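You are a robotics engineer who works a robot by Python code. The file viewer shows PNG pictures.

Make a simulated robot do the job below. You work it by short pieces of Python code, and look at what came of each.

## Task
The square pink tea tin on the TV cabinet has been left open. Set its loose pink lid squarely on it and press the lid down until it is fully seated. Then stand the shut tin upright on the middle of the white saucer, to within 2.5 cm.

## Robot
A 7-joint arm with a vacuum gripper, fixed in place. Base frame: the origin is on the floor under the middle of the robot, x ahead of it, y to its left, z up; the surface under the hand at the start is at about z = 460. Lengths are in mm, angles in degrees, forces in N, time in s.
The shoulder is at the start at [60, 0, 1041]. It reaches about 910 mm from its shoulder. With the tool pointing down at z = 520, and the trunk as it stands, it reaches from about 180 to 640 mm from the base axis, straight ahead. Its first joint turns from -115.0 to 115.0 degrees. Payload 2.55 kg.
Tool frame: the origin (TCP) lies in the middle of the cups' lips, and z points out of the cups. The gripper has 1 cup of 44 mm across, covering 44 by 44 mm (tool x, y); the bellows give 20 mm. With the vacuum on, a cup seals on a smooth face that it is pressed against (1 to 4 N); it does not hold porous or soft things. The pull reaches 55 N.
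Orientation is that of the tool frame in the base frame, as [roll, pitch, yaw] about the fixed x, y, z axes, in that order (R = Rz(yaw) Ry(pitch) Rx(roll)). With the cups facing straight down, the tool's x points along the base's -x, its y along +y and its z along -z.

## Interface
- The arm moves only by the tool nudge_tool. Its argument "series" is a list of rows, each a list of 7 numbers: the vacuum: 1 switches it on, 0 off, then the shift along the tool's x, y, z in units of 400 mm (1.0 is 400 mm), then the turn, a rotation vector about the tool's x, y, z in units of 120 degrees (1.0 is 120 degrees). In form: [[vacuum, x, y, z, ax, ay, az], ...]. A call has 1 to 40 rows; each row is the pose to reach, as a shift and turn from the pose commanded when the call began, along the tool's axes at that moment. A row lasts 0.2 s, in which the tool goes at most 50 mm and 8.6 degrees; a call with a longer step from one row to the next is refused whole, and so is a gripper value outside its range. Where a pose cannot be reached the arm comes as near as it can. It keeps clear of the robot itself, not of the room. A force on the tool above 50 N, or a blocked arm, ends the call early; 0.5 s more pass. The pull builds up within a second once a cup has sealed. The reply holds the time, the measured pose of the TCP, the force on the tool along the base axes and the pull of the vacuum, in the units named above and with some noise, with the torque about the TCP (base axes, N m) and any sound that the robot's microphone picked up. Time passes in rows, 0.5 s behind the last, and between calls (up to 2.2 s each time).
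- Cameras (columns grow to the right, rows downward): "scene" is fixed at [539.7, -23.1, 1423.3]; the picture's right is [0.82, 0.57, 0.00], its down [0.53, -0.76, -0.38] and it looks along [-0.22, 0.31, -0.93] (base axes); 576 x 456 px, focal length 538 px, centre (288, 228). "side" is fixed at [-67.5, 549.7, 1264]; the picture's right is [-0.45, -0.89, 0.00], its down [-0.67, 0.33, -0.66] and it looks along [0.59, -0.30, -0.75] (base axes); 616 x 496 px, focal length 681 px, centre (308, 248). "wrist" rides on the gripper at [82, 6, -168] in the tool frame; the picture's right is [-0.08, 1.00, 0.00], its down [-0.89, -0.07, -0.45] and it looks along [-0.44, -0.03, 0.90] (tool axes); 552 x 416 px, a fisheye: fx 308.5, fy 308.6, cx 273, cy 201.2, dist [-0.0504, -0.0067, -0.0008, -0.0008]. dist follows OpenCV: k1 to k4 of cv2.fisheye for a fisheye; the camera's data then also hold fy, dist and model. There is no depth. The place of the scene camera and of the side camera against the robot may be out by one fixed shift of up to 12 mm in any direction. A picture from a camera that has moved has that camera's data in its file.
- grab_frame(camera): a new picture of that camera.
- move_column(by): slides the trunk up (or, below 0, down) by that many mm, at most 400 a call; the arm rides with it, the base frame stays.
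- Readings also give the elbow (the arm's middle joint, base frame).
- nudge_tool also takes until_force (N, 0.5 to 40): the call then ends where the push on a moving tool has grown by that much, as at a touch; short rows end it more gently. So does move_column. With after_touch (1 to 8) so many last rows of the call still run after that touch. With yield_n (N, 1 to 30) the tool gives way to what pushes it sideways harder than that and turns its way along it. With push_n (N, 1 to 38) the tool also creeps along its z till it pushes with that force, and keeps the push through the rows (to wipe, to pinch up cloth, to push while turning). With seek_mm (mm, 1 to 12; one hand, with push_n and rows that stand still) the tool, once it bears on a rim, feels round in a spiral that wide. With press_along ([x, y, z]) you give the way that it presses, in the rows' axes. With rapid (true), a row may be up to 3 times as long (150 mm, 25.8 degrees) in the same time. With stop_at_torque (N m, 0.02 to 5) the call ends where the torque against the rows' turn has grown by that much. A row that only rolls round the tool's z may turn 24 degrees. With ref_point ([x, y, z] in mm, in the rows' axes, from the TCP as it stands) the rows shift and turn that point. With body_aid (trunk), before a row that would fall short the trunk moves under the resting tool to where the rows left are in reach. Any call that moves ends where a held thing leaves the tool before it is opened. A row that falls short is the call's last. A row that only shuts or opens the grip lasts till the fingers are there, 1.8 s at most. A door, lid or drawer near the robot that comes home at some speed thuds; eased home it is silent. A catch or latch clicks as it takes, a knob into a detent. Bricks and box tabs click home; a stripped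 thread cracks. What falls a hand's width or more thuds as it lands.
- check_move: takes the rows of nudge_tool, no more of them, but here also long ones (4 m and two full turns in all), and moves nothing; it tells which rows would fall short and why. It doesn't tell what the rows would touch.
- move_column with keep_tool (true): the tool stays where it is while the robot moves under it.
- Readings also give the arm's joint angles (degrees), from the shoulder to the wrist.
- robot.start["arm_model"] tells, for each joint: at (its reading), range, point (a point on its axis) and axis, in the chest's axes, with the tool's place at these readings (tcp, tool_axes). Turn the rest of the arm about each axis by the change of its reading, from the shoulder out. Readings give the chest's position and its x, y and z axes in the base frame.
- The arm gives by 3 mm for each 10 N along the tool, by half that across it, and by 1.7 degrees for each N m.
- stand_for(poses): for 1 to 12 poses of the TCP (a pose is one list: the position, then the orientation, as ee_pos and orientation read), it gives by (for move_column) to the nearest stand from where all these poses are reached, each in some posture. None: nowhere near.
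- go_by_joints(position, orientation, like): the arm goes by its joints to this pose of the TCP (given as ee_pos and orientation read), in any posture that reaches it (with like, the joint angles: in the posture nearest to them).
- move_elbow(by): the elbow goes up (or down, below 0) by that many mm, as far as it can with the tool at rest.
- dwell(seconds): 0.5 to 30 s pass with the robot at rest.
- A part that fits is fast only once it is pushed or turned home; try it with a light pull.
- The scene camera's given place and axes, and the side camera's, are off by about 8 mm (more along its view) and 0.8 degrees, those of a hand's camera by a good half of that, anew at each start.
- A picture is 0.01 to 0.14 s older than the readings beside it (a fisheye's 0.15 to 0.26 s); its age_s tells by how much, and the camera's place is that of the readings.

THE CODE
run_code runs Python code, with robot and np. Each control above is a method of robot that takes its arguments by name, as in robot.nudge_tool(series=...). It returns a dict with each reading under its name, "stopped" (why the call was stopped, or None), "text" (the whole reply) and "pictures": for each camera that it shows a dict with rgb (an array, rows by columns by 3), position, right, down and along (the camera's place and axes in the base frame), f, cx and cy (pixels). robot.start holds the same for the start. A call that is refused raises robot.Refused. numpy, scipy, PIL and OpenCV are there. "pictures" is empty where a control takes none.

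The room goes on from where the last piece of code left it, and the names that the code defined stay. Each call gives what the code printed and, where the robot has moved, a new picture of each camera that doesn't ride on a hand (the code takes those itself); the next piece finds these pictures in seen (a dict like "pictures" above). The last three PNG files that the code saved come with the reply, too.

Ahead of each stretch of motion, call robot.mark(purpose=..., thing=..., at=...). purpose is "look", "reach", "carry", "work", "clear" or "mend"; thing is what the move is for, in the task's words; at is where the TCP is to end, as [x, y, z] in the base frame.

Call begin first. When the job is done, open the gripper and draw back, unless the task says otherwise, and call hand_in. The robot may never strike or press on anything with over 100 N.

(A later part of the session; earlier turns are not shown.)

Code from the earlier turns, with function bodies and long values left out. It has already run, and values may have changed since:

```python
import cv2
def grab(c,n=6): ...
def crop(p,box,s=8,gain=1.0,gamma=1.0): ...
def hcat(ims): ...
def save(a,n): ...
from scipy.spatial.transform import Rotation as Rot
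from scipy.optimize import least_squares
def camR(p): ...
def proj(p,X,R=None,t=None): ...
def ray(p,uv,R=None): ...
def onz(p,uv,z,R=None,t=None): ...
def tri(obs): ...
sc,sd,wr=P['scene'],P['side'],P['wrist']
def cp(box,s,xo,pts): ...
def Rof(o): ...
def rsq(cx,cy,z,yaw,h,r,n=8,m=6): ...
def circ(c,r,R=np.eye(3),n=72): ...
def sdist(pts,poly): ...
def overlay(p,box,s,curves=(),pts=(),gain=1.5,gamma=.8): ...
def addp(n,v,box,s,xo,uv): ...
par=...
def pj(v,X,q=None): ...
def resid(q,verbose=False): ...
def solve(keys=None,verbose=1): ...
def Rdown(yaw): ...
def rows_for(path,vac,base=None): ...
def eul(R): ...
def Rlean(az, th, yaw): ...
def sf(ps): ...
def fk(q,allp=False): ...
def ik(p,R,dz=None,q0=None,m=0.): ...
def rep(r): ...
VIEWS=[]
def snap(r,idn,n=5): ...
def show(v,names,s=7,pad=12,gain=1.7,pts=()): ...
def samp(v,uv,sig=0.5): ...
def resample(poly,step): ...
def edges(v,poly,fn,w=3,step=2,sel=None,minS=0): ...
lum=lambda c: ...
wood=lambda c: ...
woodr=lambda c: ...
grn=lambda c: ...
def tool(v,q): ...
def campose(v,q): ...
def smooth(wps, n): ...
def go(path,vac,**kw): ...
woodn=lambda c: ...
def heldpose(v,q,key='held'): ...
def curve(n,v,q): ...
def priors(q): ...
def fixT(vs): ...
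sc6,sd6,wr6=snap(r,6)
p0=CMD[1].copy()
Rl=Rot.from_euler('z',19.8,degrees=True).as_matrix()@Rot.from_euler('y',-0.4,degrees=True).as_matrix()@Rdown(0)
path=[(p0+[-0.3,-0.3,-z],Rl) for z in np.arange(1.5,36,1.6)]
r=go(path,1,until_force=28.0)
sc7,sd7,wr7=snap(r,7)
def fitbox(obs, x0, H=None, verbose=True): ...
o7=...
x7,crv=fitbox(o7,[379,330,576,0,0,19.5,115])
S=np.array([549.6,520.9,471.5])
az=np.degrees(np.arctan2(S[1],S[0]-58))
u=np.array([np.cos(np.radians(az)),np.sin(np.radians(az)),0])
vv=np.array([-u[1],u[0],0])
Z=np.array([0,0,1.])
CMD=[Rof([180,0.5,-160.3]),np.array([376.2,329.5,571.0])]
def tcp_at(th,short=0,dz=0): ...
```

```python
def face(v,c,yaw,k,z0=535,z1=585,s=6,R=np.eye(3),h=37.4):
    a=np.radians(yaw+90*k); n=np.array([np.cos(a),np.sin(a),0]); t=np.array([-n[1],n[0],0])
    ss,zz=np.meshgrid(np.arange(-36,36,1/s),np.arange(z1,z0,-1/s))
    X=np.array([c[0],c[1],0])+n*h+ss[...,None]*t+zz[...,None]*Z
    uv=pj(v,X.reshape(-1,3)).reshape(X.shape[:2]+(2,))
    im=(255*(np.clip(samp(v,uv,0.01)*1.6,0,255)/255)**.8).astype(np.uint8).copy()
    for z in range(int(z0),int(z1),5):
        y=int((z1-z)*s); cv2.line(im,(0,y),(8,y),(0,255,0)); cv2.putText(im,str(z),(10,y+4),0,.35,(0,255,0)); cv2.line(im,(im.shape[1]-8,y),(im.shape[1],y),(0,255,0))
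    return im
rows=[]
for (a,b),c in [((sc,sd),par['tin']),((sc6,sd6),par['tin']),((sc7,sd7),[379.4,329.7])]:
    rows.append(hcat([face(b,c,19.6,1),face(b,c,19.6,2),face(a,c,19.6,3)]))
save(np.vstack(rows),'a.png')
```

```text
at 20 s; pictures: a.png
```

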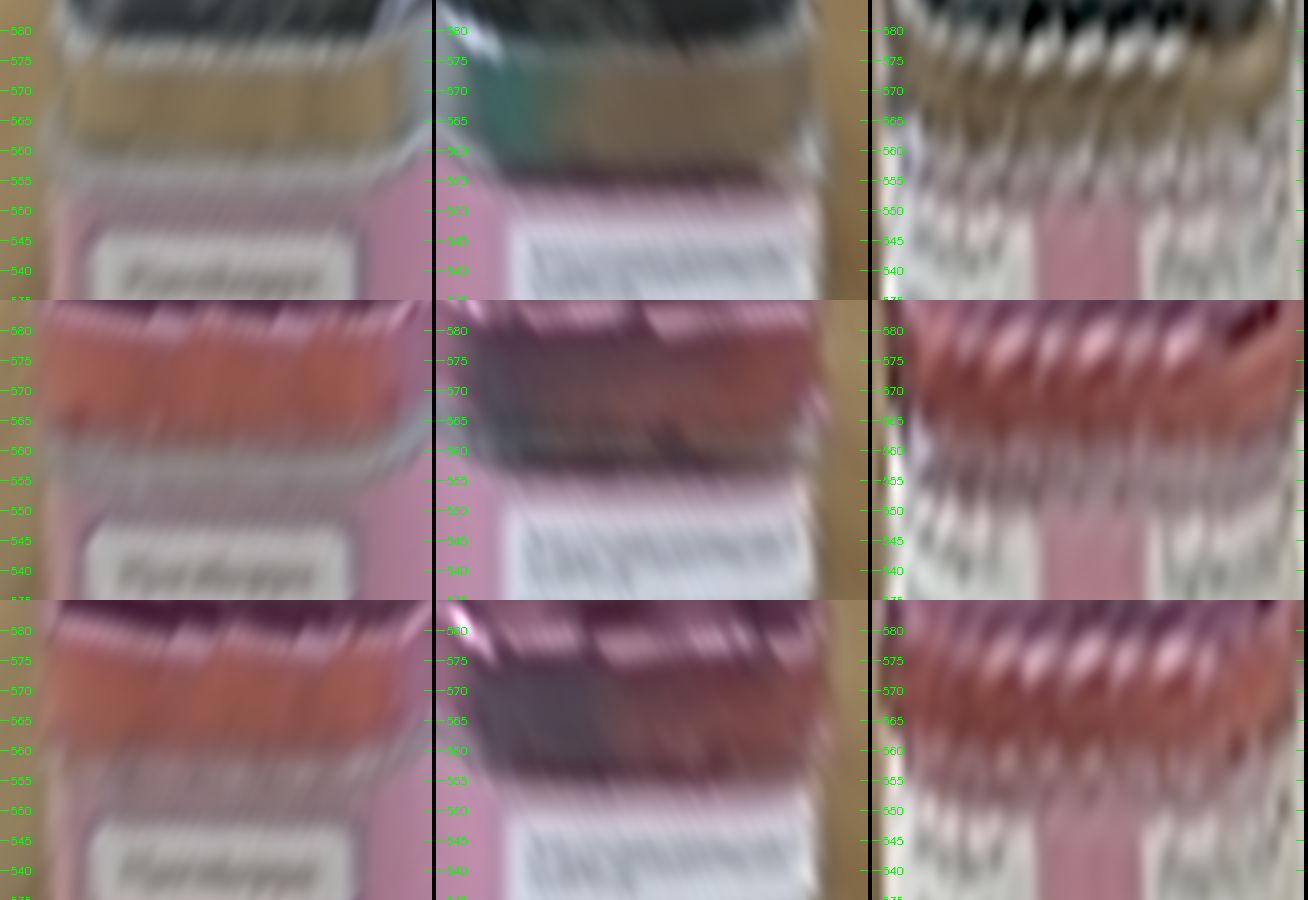

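```python
robot.mark(purpose='carry',thing='shut pink tea tin',at=list(map(float,np.round(tcp_at(0,3)))))
path=smooth([(CMD[1],CMD[0]),(CMD[1]+Z*25,CMD[0]),(CMD[1]+Z*38+u*3,CMD[0])],7); path+=[path[-1]]*3
r=go(path,1)
sc8,sd8,wr8=snap(r,8); fixT(VIEWS[-1]); par['pose8']=np.zeros(6)
save(hcat([crop(wr7,(180,85,355,290),4,1.8,.8),crop(wr8,(180,85,355,290),4,1.8,.8)]),'a.png')
save(hcat([crop(sc8,(295,170,380,265),8,1.6,.8),crop(sd8,(245,260,360,410),6,1.6,.8)]),'c.png')
save(crop(wr8,(0,0,552,416),2,1.6,.8),'b.png')
```

```text
{'stopped': None, 'time_s': 22.2, 'ee_pos': [377.0, 330.0, 607.6], 'orientation': [-179.9, 0.4, -160.6], 'contact_force': [0.5, 0.3, -1.2], 'mean force': [-0.15, -0.2, -1.46], 'moment': [0.03, 0.01, 0.0], 'pull': 55.3, 'joint angles': [-46.1, 33.2, 23.7, 85.7, -0.4, 37.2, 26.9], "joints allow a turn about the tool's z of": [140.0, -190.0], 'trunk travel left (down, up)': [-474.0, 516.0], 'chest position': [-2.7, 1.5, 921.2]}
tcp [377.18 330.29 607.69] [-179.93    0.41 -160.52]
at 22 s; pictures: scene, side, a.png, c.png, b.png
```

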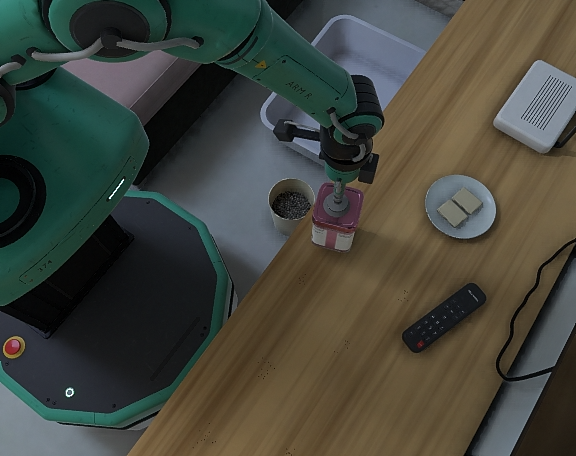

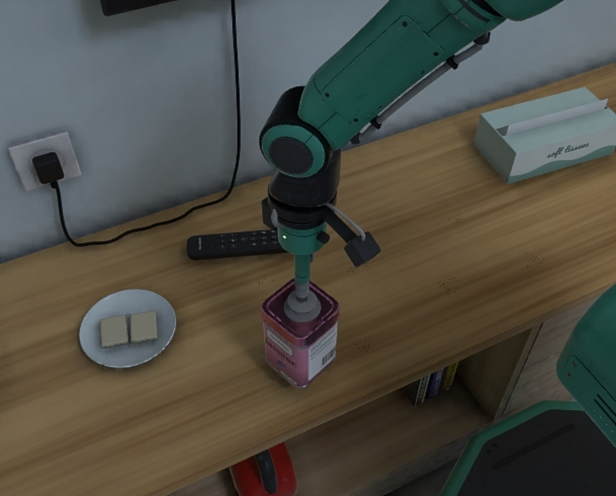

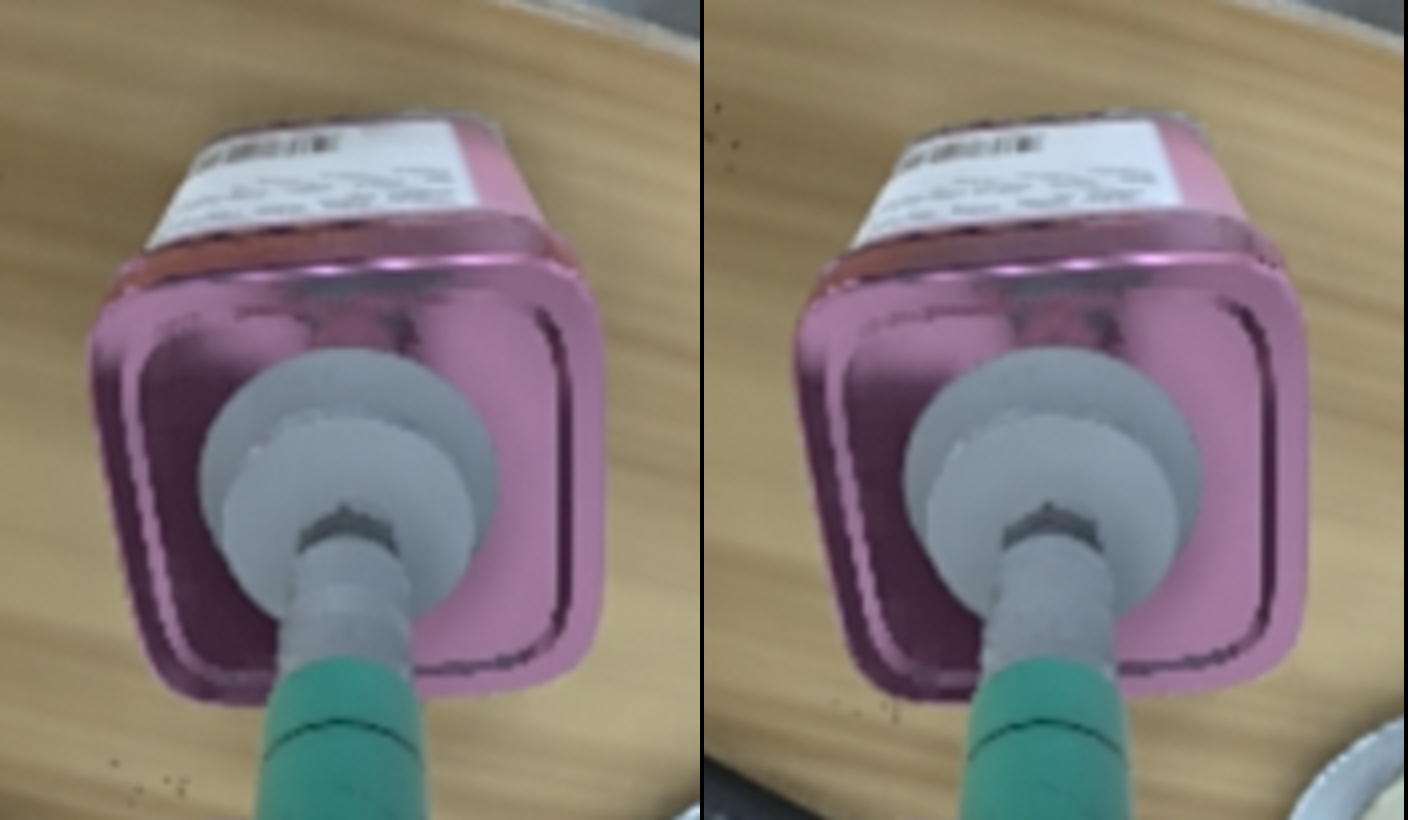

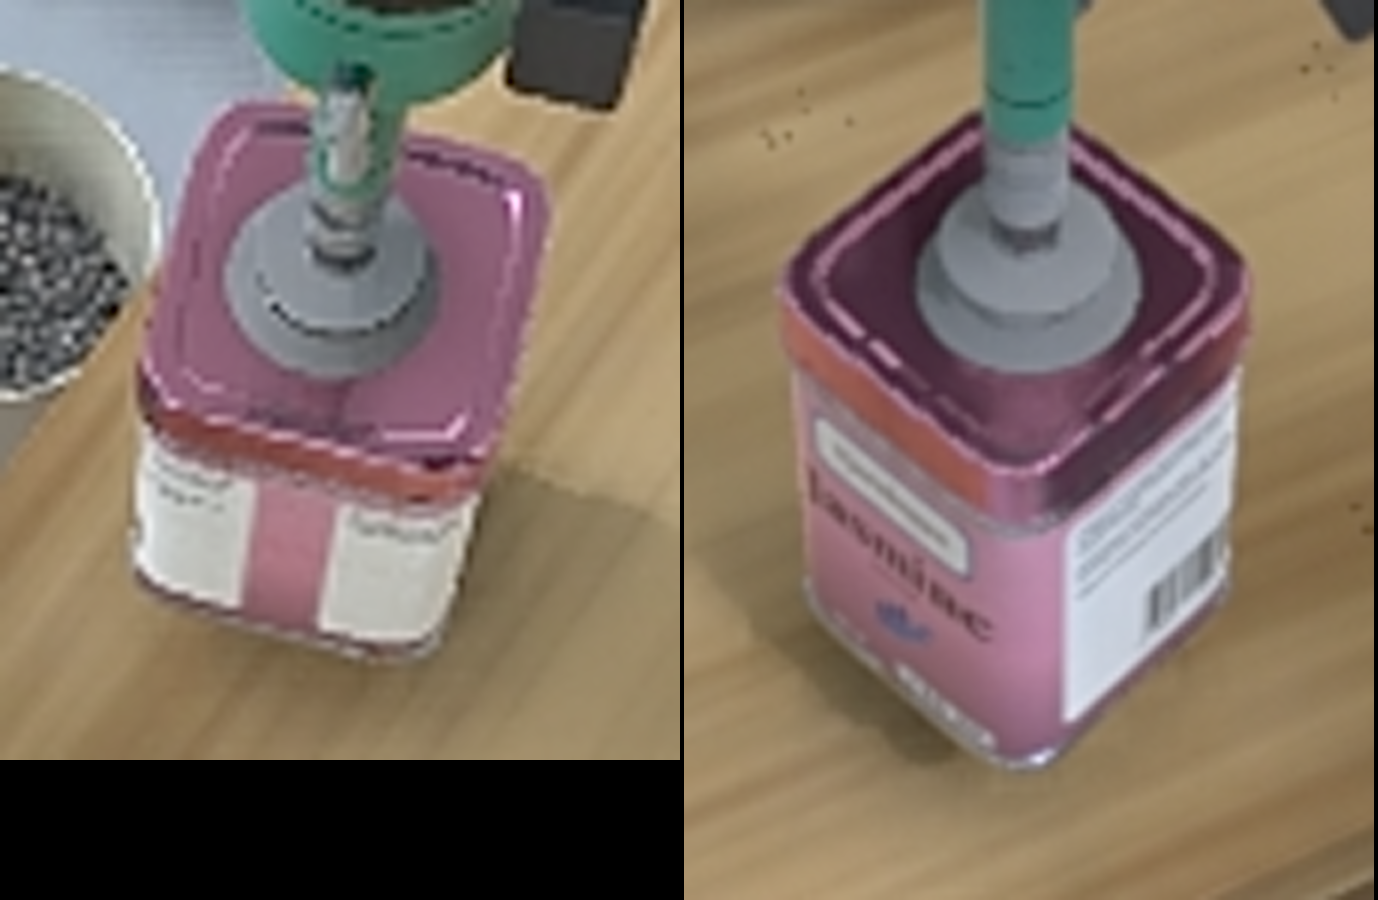

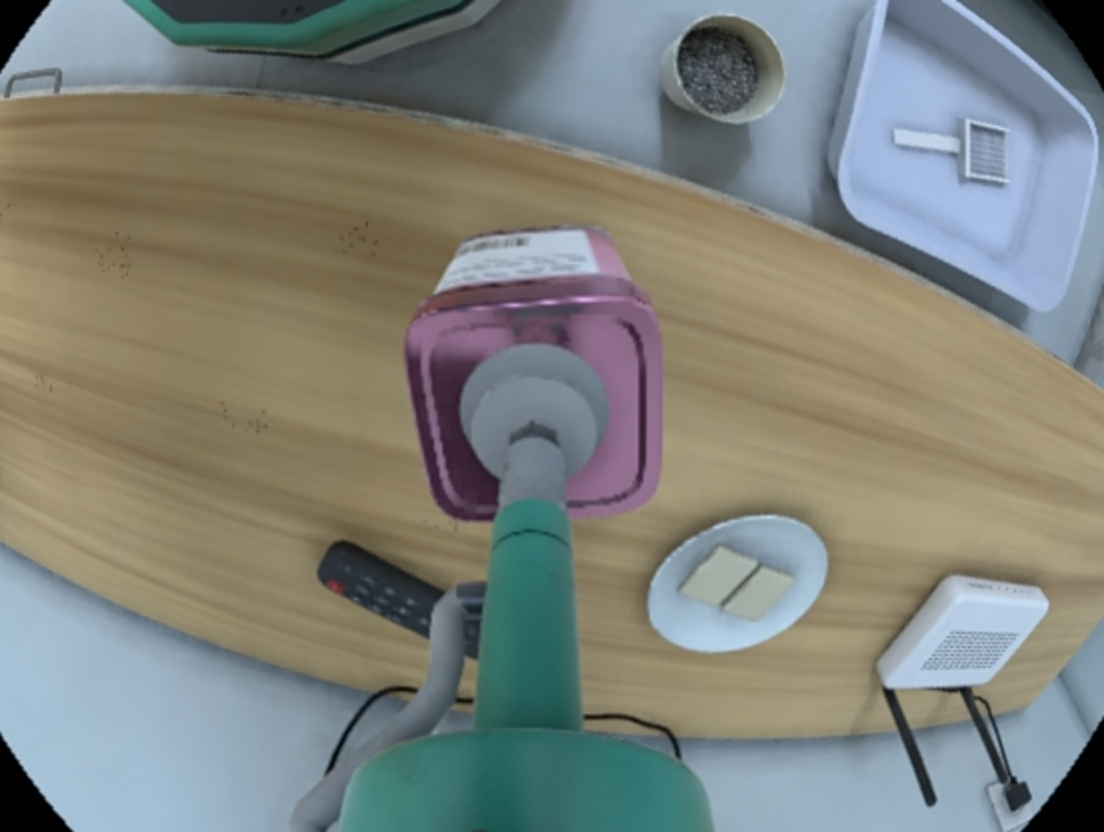

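```python
def tcp_at(th,short=0,dz=0,H=110.5):
    E=S-u*(37.4+short); c,s=np.cos(np.radians(th)),np.sin(np.radians(th))
    return E+u*(34.2*c-H*s)+Z*(34.2*s+H*c+dz)-vv*.5
def low(p,R):
    Rb=R@Rdown(0).T; c=rsq(3.2,.5,-110.5,0,37.4,14)@Rb.T+p
    return c[:,2].min(), np.linalg.norm(c[c[:,2].argmin(),:2]-S[:2])
TH=12.5;SH=3
end=tcp_at(TH,SH,12); Re=Rlean(az,TH,az)
path=smooth([(CMD[1],CMD[0]),(CMD[1]+u*70+Z*14,Rlean(az,2,32)),(end-u*30+Z*18,Re),(end,Re)],15); path+=[path[-1]]*3
for p,R in path: print(p,np.array(low(p,R)))
print(robot.check_move(series=rows_for(path+[(tcp_at(TH,SH,-8),Re)],1))['text'])
print(ik(end,Re,dz=-121),ik(tcp_at(0,SH,0,116),Rlean(az,18,az),dz=-121))
save(crop(wr8,(315,248,425,335),9,1.4,1),'a.png')
```

```text
[380.11 333.65 609.53] [498.69 292.55]
[385.49 339.39 610.9 ] [499.91 285.19]
[394.24 348.82 612.72] [501.43 271.18]
[406.15 361.8  614.55] [502.77 251.67]
[420.79 377.9  615.96] [503.55 227.19]
[437.41 396.33 616.64] [503.52 198.93]
[455.   415.95 616.39] [502.58 168.7 ]
[472.38 435.4  615.16] [500.78 138.21]
[488.37 453.32 613.04] [498.25 110.81]
[502.03 468.61 610.26] [495.21  87.79]
[512.76 480.57 607.12] [491.94  70.26]
[520.43 489.06 604.01] [488.76  58.34]
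[525.31 494.39 601.32] [486.05  51.26]
[527.92 497.2  599.47] [484.18  47.73]
[528.74 498.06 598.78] [483.5   46.69]
[528.74 498.06 598.78] [483.5   46.69]
[528.74 498.06 598.78] [483.5   46.69]
[528.74 498.06 598.78] [483.5   46.69]
every row is in reach
(array([ -46.8 ,   84.31,  -12.87,   41.03,   -0.04,   55.  ,    0.18, -150.  ]), np.float64(3.9217114590829496)) (array([ -46.8 ,   83.81,    4.94,   18.33,   -0.06,   54.92,    0.19, -150.  ]), np.float64(0.7614870150709914))
at 22 s; pictures: scene, side, a.png
```

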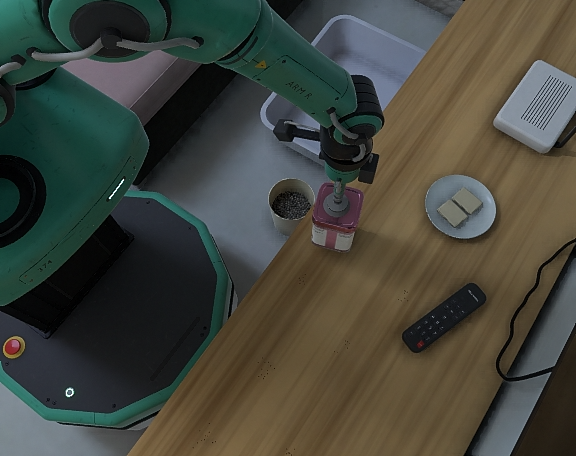

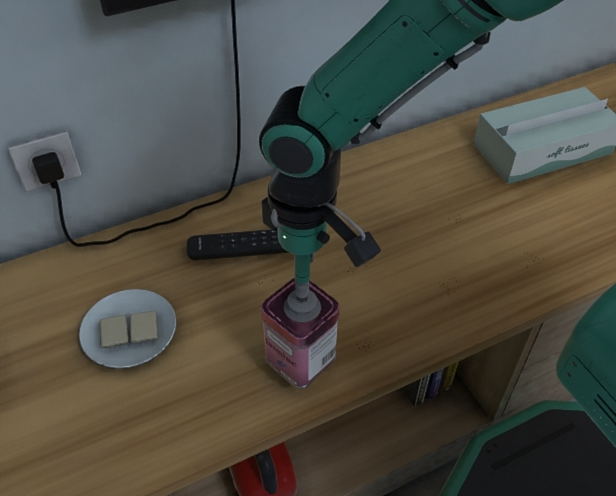

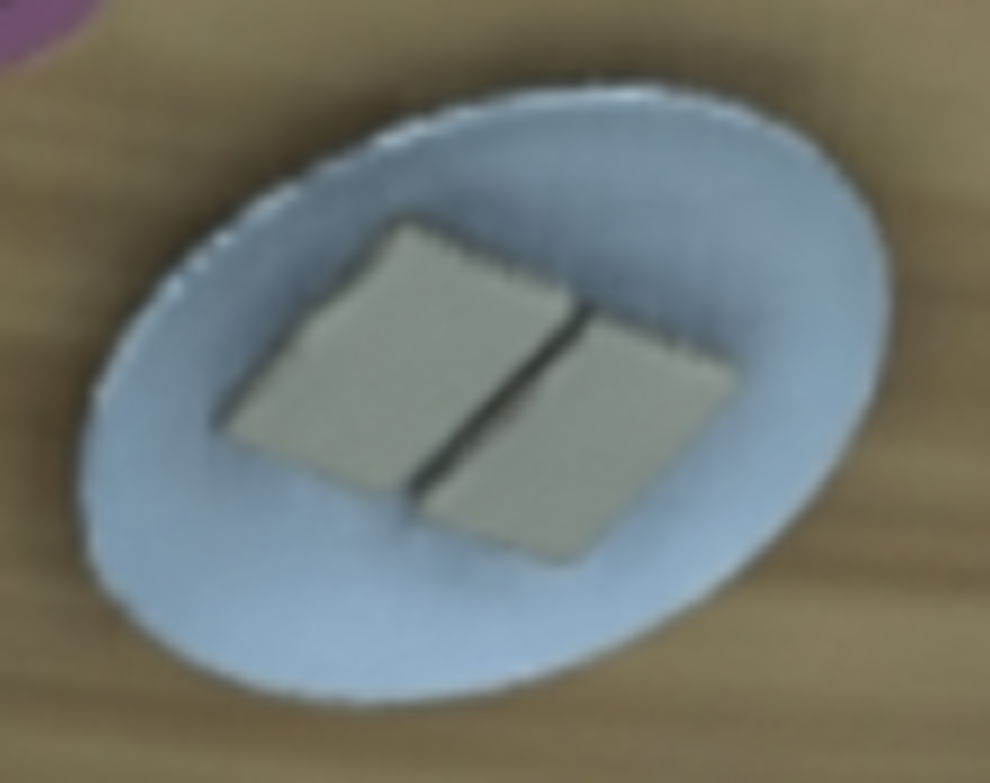

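```python
TH=13.5;SH=2
end=tcp_at(TH,SH,12); Re=Rlean(az,TH,az)
robot.mark(purpose='carry',thing='shut pink tea tin',at=list(map(float,np.round(tcp_at(TH,SH)))))
path=smooth([(CMD[1],CMD[0]),(CMD[1]+u*70+Z*14,Rlean(az,2,32)),(end-u*30+Z*20,Re),(end,Re)],18); path+=[path[-1]]*3
r=go(path,1)
sc9,sd9,wr9=snap(r,9); fixT(VIEWS[-1]); par['pose9']=np.zeros(6)
print(end,eul(Re),low(*VIEWS[-1][0]['T'][::-1]))
save(hcat([crop(wr8,(160,55,375,300),3,1.8,.8),crop(wr9,(160,55,375,300),3,1.8,.8)]),'a.png')
save(hcat([crop(sc9,(415,125,505,250),7,1.6,.8),crop(sd9,(60,215,195,380),6,1.6,.8)]),'c.png')
```

```text
{'stopped': None, 'time_s': 27.3, 'ee_pos': [527.4, 495.9, 599.4], 'orientation': [-179.8, 13.9, -133.2], 'contact_force': [-0.4, 0.0, -1.6], 'mean force': [-0.09, 0.06, -1.32], 'moment': [-0.02, 0.01, -0.03], 'pull': 54.5, 'joint angles': [-46.6, 76.7, 2.3, 34.1, 0.0, 53.3, -0.2], "joints allow a turn about the tool's z of": [170.0, -170.0], 'trunk travel left (down, up)': [-474.0, 516.0], 'chest position': [-3.3, -2.0, 922.7]}
tcp [527.27 495.92 599.39] [-179.79   13.8  -133.1 ]
[528.04 497.33 598.93] [179.99999999999997, 13.5, -133.34242176570973] (np.float64(483.8340026875263), np.float64(46.29255680888358))
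at 27 s; pictures: scene, side, a.png, c.png
```

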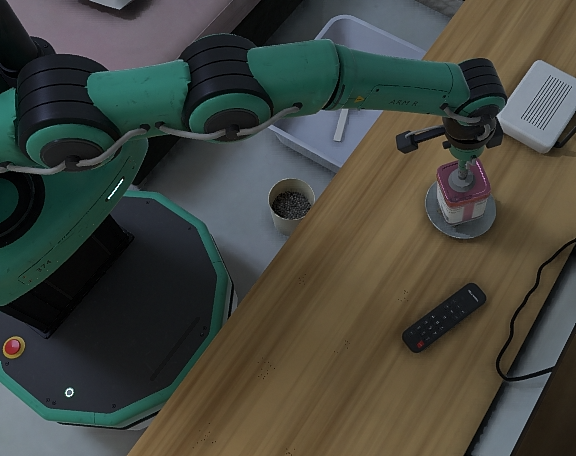

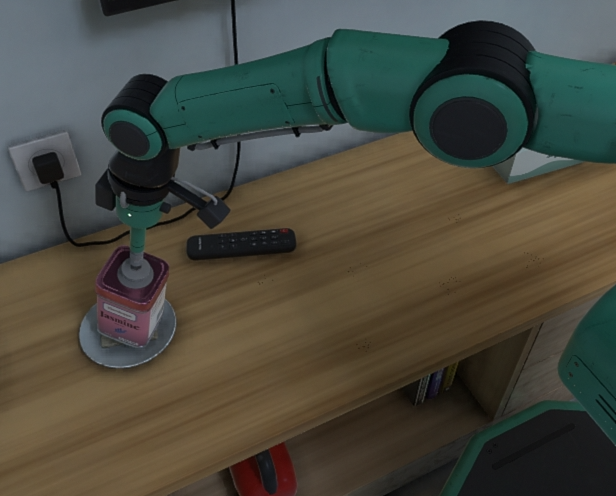

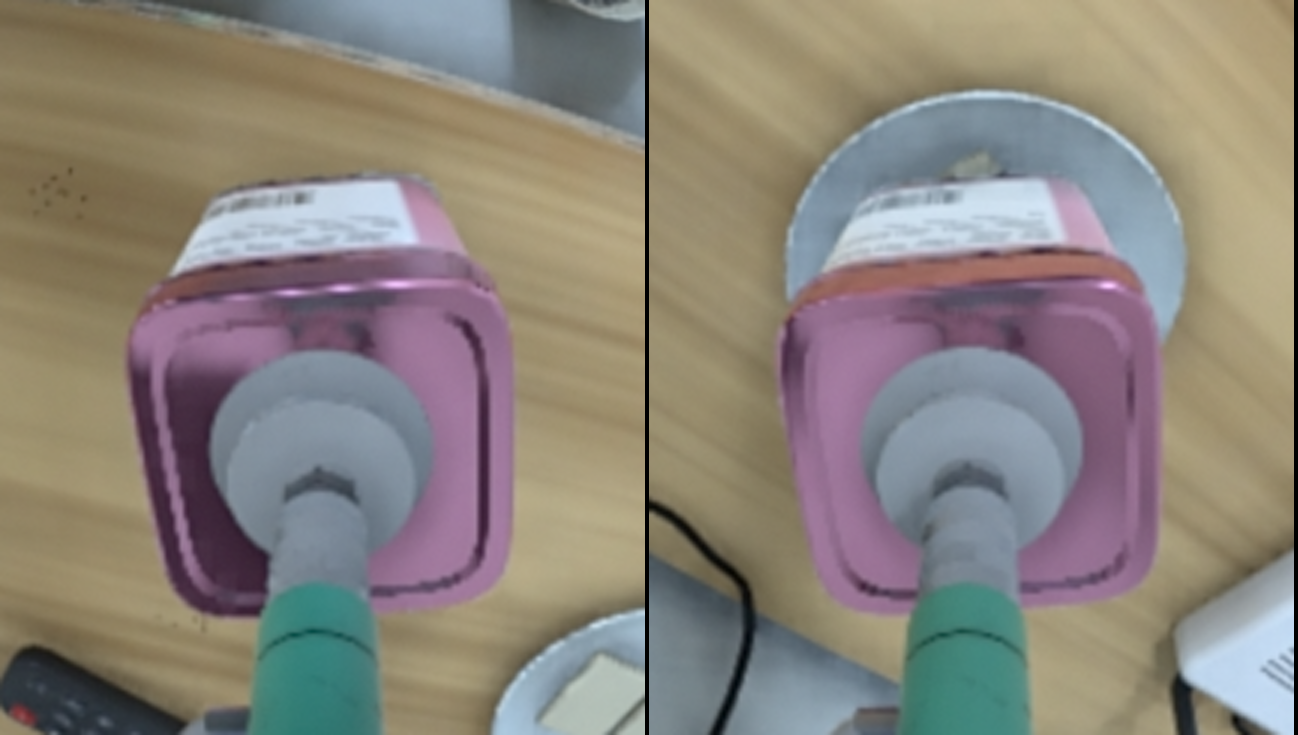

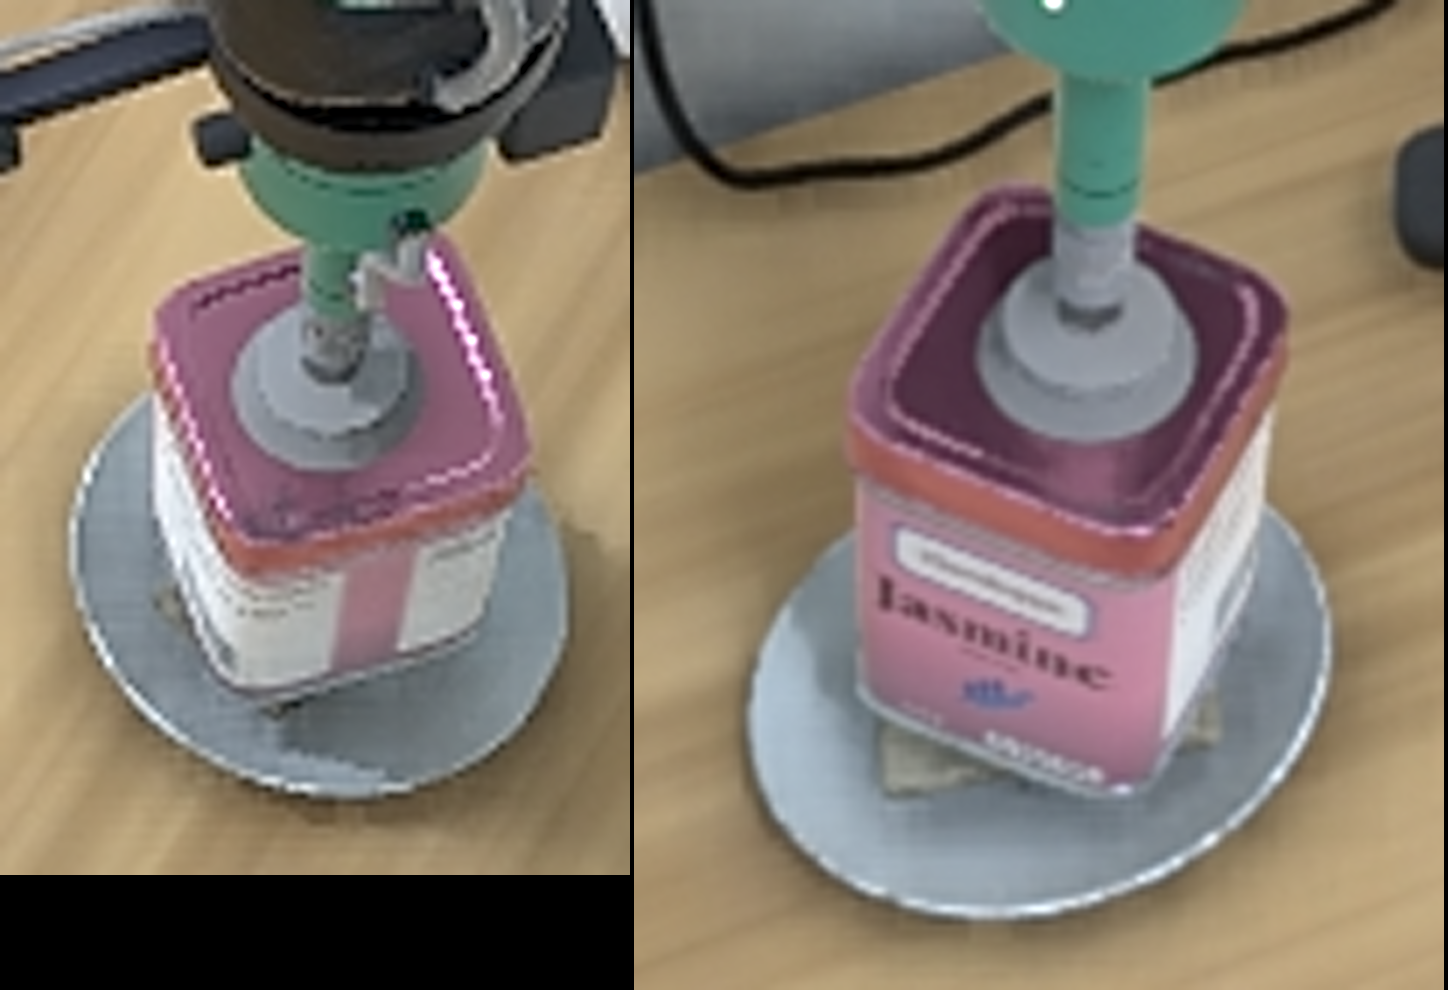

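```python
o9=[(sc9,'top',cp((415,125),7,0,[(290,252),(220,273),(170,295),(154,330),(185,420),(215,490),(255,541),(340,531),(430,503),(500,478),(530,440),(505,360),(475,285),(452,240)])),
(sc9,'skirt',cp((415,125),7,0,[(260,574),(340,560),(430,532),(500,508)])),
(sc9,'bot',cp((415,125),7,0,[(165,560),(190,625),(225,688),(260,699),(350,675),(440,645),(478,622)])),
(sd9,'top',cp((60,215),6,634,[(1020,186),(970,203),(920,275),(875,345),(849,400),(885,447),(980,485),(1080,520),(1140,533),(1190,495),(1240,405),(1287,320),(1260,272),(1160,228)])),
(sd9,'skirt',cp((60,215),6,634,[(855,470),(900,497),(1000,533),(1090,567),(1140,577),(1190,545),(1240,455),(1280,380)])),
(sd9,'bot',cp((60,215),6,634,[(857,695),(900,727),(1000,765),(1080,795),(1125,798),(1170,755),(1215,675),(1250,605)]))]
rv=np.degrees(Rot.from_matrix(Re@Rdown(0).T).as_rotvec())
x9,crv=fitbox(o9,[528,497,604,*rv,116])
R9=Rot.from_rotvec(np.radians(x9[3:6])).as_matrix(); E=x9[:3]+R9@[-37.4,0,-x9[6]]
print('edge',E,'along',(E-S)@u,'across',(E-S)@vv)
save(hcat([overlay(sc9,(415,145,505,250),7,[pj(sc9,crv(n,x9)) for n in('top','bot')]),overlay(sd9,(60,235,195,380),5,[pj(sd9,crv(n,x9)) for n in('top','bot')])]),'a.png')
save(overlay(wr9,(185,70,355,270),5,[pj(wr9,crv(n,x9)) for n in('top','bot')]+[pj(wr9,curve('saucer',wr9,par))],[pj(wr9,par['b3'])]),'b.png')
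```

```text
top [528.24 495.82 601.79] eul [  0.1  -13.44  47.71] tilt 13.44 H 114.8 bottom [546.05 515.68 490.15] rms 0.33
edge [521.57 488.77 481.46] along -42.604034173840844 across -1.6680755370240805
at 27 s; pictures: a.png, b.png
```

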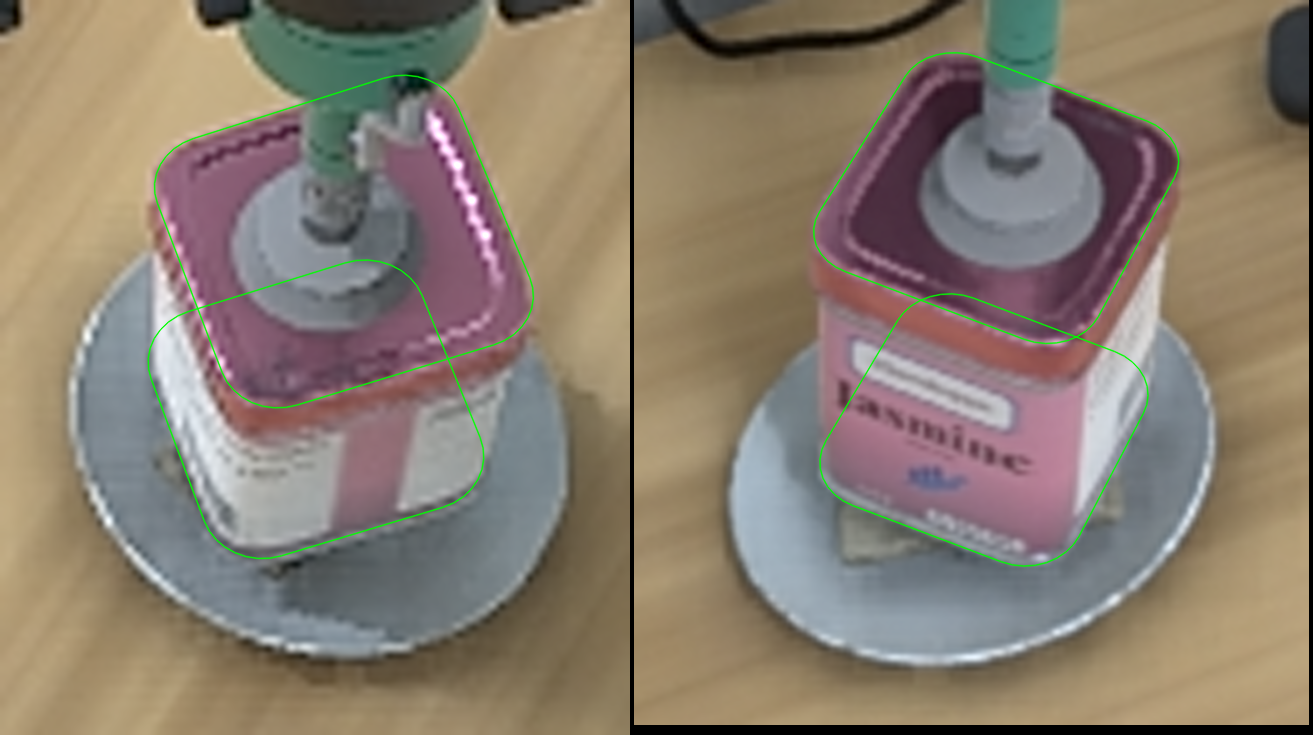

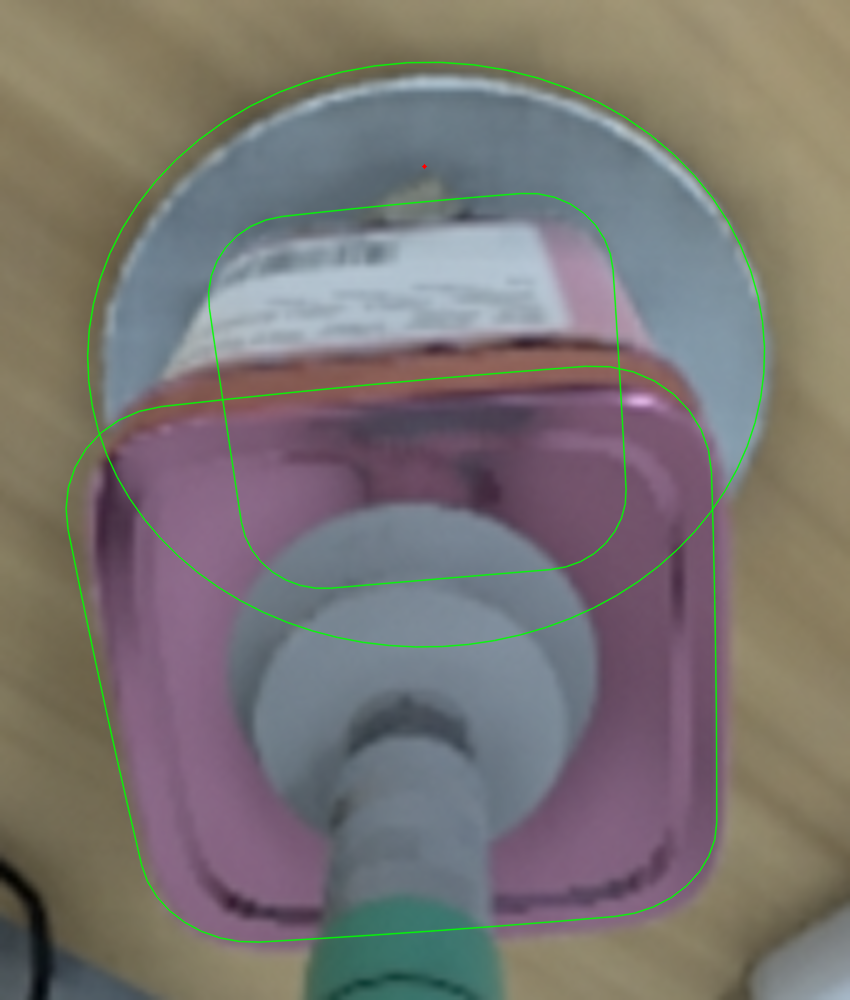

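```python
p0=CMD[1].copy(); Re=Rlean(az,13.8,az)
path=[(p0+(u*2.6+vv*1.5)*min(1,z/5)-Z*z,Re) for z in list(np.arange(1.5,7,1.5))+list(np.arange(7,19,.8))]
r=go(path,1,until_force=2.0)
sc10,sd10,wr10=snap(r,10); fixT(VIEWS[-1]); par['pose10']=np.zeros(6)
save(hcat([crop(wr9,(160,55,375,300),3,1.8,.8),crop(wr10,(160,55,375,300),3,1.8,.8)]),'a.png')
save(hcat([crop(sc10,(415,125,505,250),7,1.6,.8),crop(sd10,(60,215,195,380),6,1.6,.8)]),'c.png')
```

```text
TEXT time_s: 30.2
ee_pos: [528.2, 497.9, 587.8]
orientation: [-179.9, 13.6, -133.2]
contact_force: [-0.7, 0.1, 0.5]
moment: [-0.06, 0.03, -0.04]
pull: 54.7
joint angles: [-46.7, 80.6, 0.6, 30.8, 0.0, 54.5, 0.0]
elbow: [277.5, 231.7, 934.7]
joints allow a turn about the tool's z of: [170.0, -170.0]
trunk travel left (down, up): [-474.0, 516.0]
chest position: [-3.4, -2.1, 922.7]
chest axes: [[1.0, 0.0, 0.0033], [0.0, 1.0, 0.0012], [-0.0033, -0.0012, 1.0]]
stopped in row 12: the force on the tool changed by as much as was asked; the commanded pose now lies on the row's line, as far along as the tool got
{'stopped': "stopped in row 12: the force on the tool changed by as much as was asked; the commanded pose now lies on the row's line, as far along as the tool got", 'time_s': 30.2, 'ee_pos': [528.2, 497.9, 587.8], 'orientation': [-179.9, 13.6, -133.2], 'contact_force': [-0.7, 0.1, 0.5], 'moment': [-0.06, 0.03, -0.04], 'pull': 54.7, 'joint angles': [-46.7, 80.6, 0.6, 30.8, 0.0, 54.5, 0.0], "joints allow a turn about the tool's z of": [170.0, -170.0], 'trunk travel left (down, up)': [-474.0, 516.0], 'chest position': [-3.4, -2.1, 922.7], 'stopped in row 12': "the force on the tool changed by as much as was asked; the commanded pose now lies on the row's line, as far along as the tool got"}
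tcp [527.78 498.55 588.  ] [-179.82   13.61 -133.13]
at 30 s; pictures: scene, side, a.png, c.png
```

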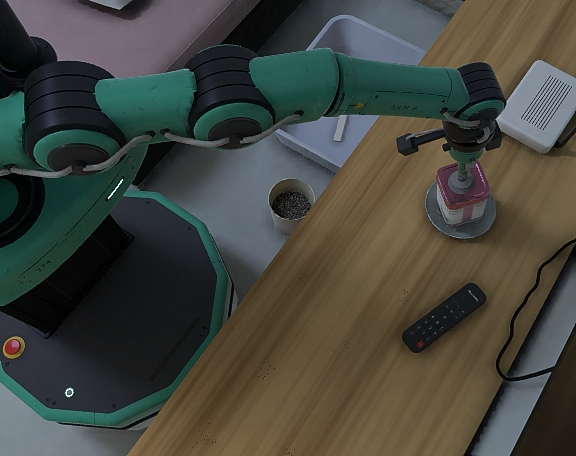

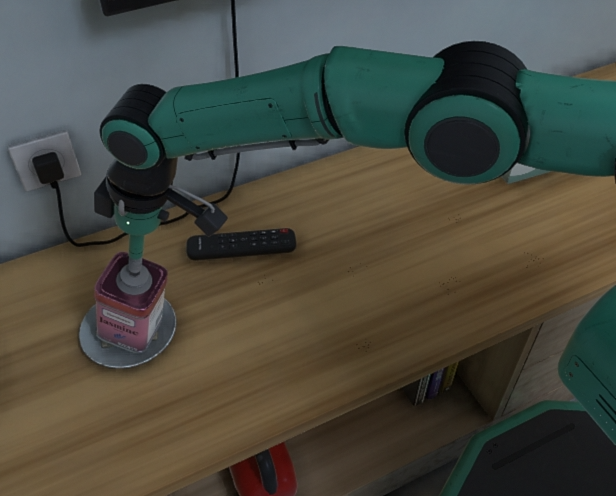

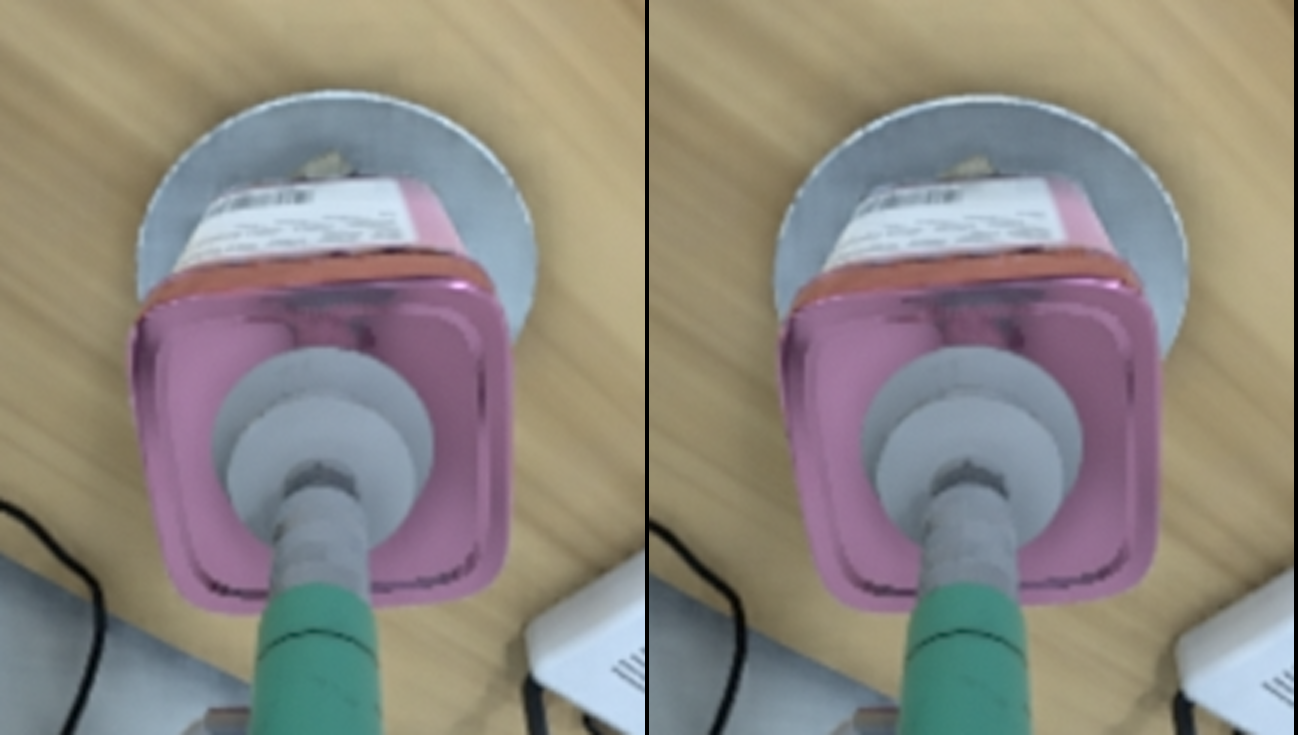

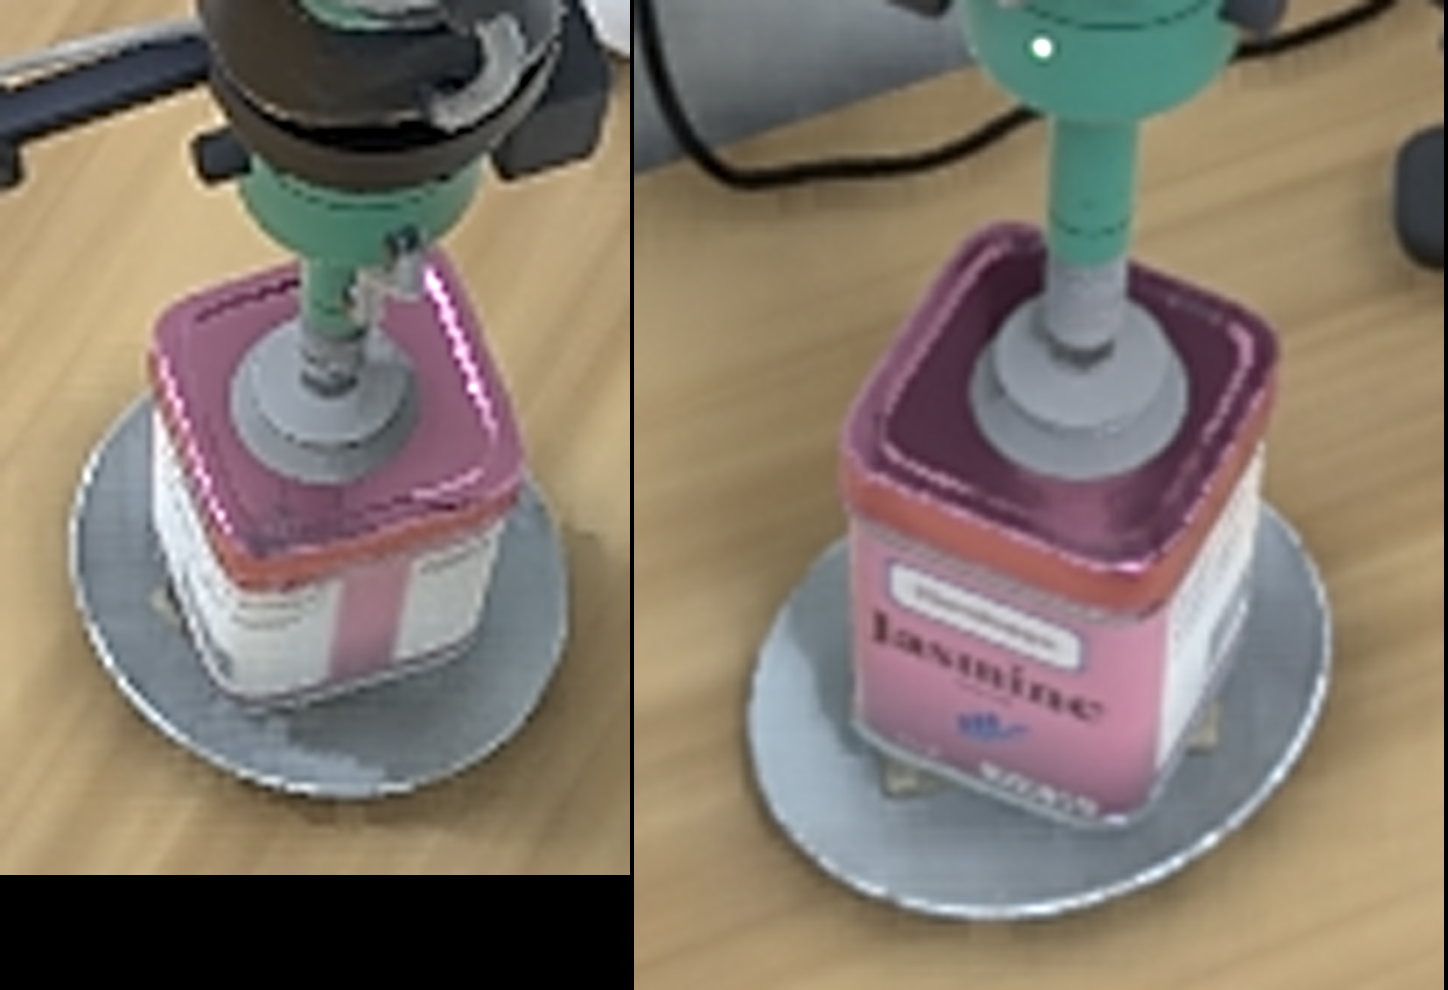

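```python
CMD=[Re.copy(),p0+(u*2.6+vv*1.5)-Z*11.4]
robot.mark(purpose='carry',thing='shut pink tea tin',at=list(map(float,np.round(CMD[1]+u*27))))
r=go([(CMD[1],Re)]*3,0)
sc11,sd11,wr11=snap(r,11); fixT(VIEWS[-1]); par['pose11']=np.zeros(6)
save(hcat([crop(wr10,(160,55,375,340),3,1.8,.8),crop(wr11,(160,55,375,340),3,1.8,.8)]),'a.png')
save(hcat([crop(sc11,(415,125,515,250),7,1.6,.8),crop(sd11,(60,215,195,380),6,1.6,.8)]),'c.png')
```

```text
{'stopped': None, 'time_s': 32.0, 'ee_pos': [526.5, 498.6, 587.2], 'orientation': [-179.8, 13.5, -133.2], 'contact_force': [0.2, 0.1, 1.0], 'mean force': [0.14, 0.11, 0.97], 'moment': [0.0, -0.03, 0.03], 'pull': 0.0, 'joint angles': [-46.8, 77.2, 2.6, 34.0, -0.1, 52.5, 0.1], "joints allow a turn about the tool's z of": [170.0, -170.0], 'trunk travel left (down, up)': [-474.0, 516.0], 'chest position': [0.3, 2.0, 922.1]}
tcp [526.69 498.97 586.79] [-179.82   13.51 -133.13]
at 32 s; pictures: scene, side, a.png, c.png
```

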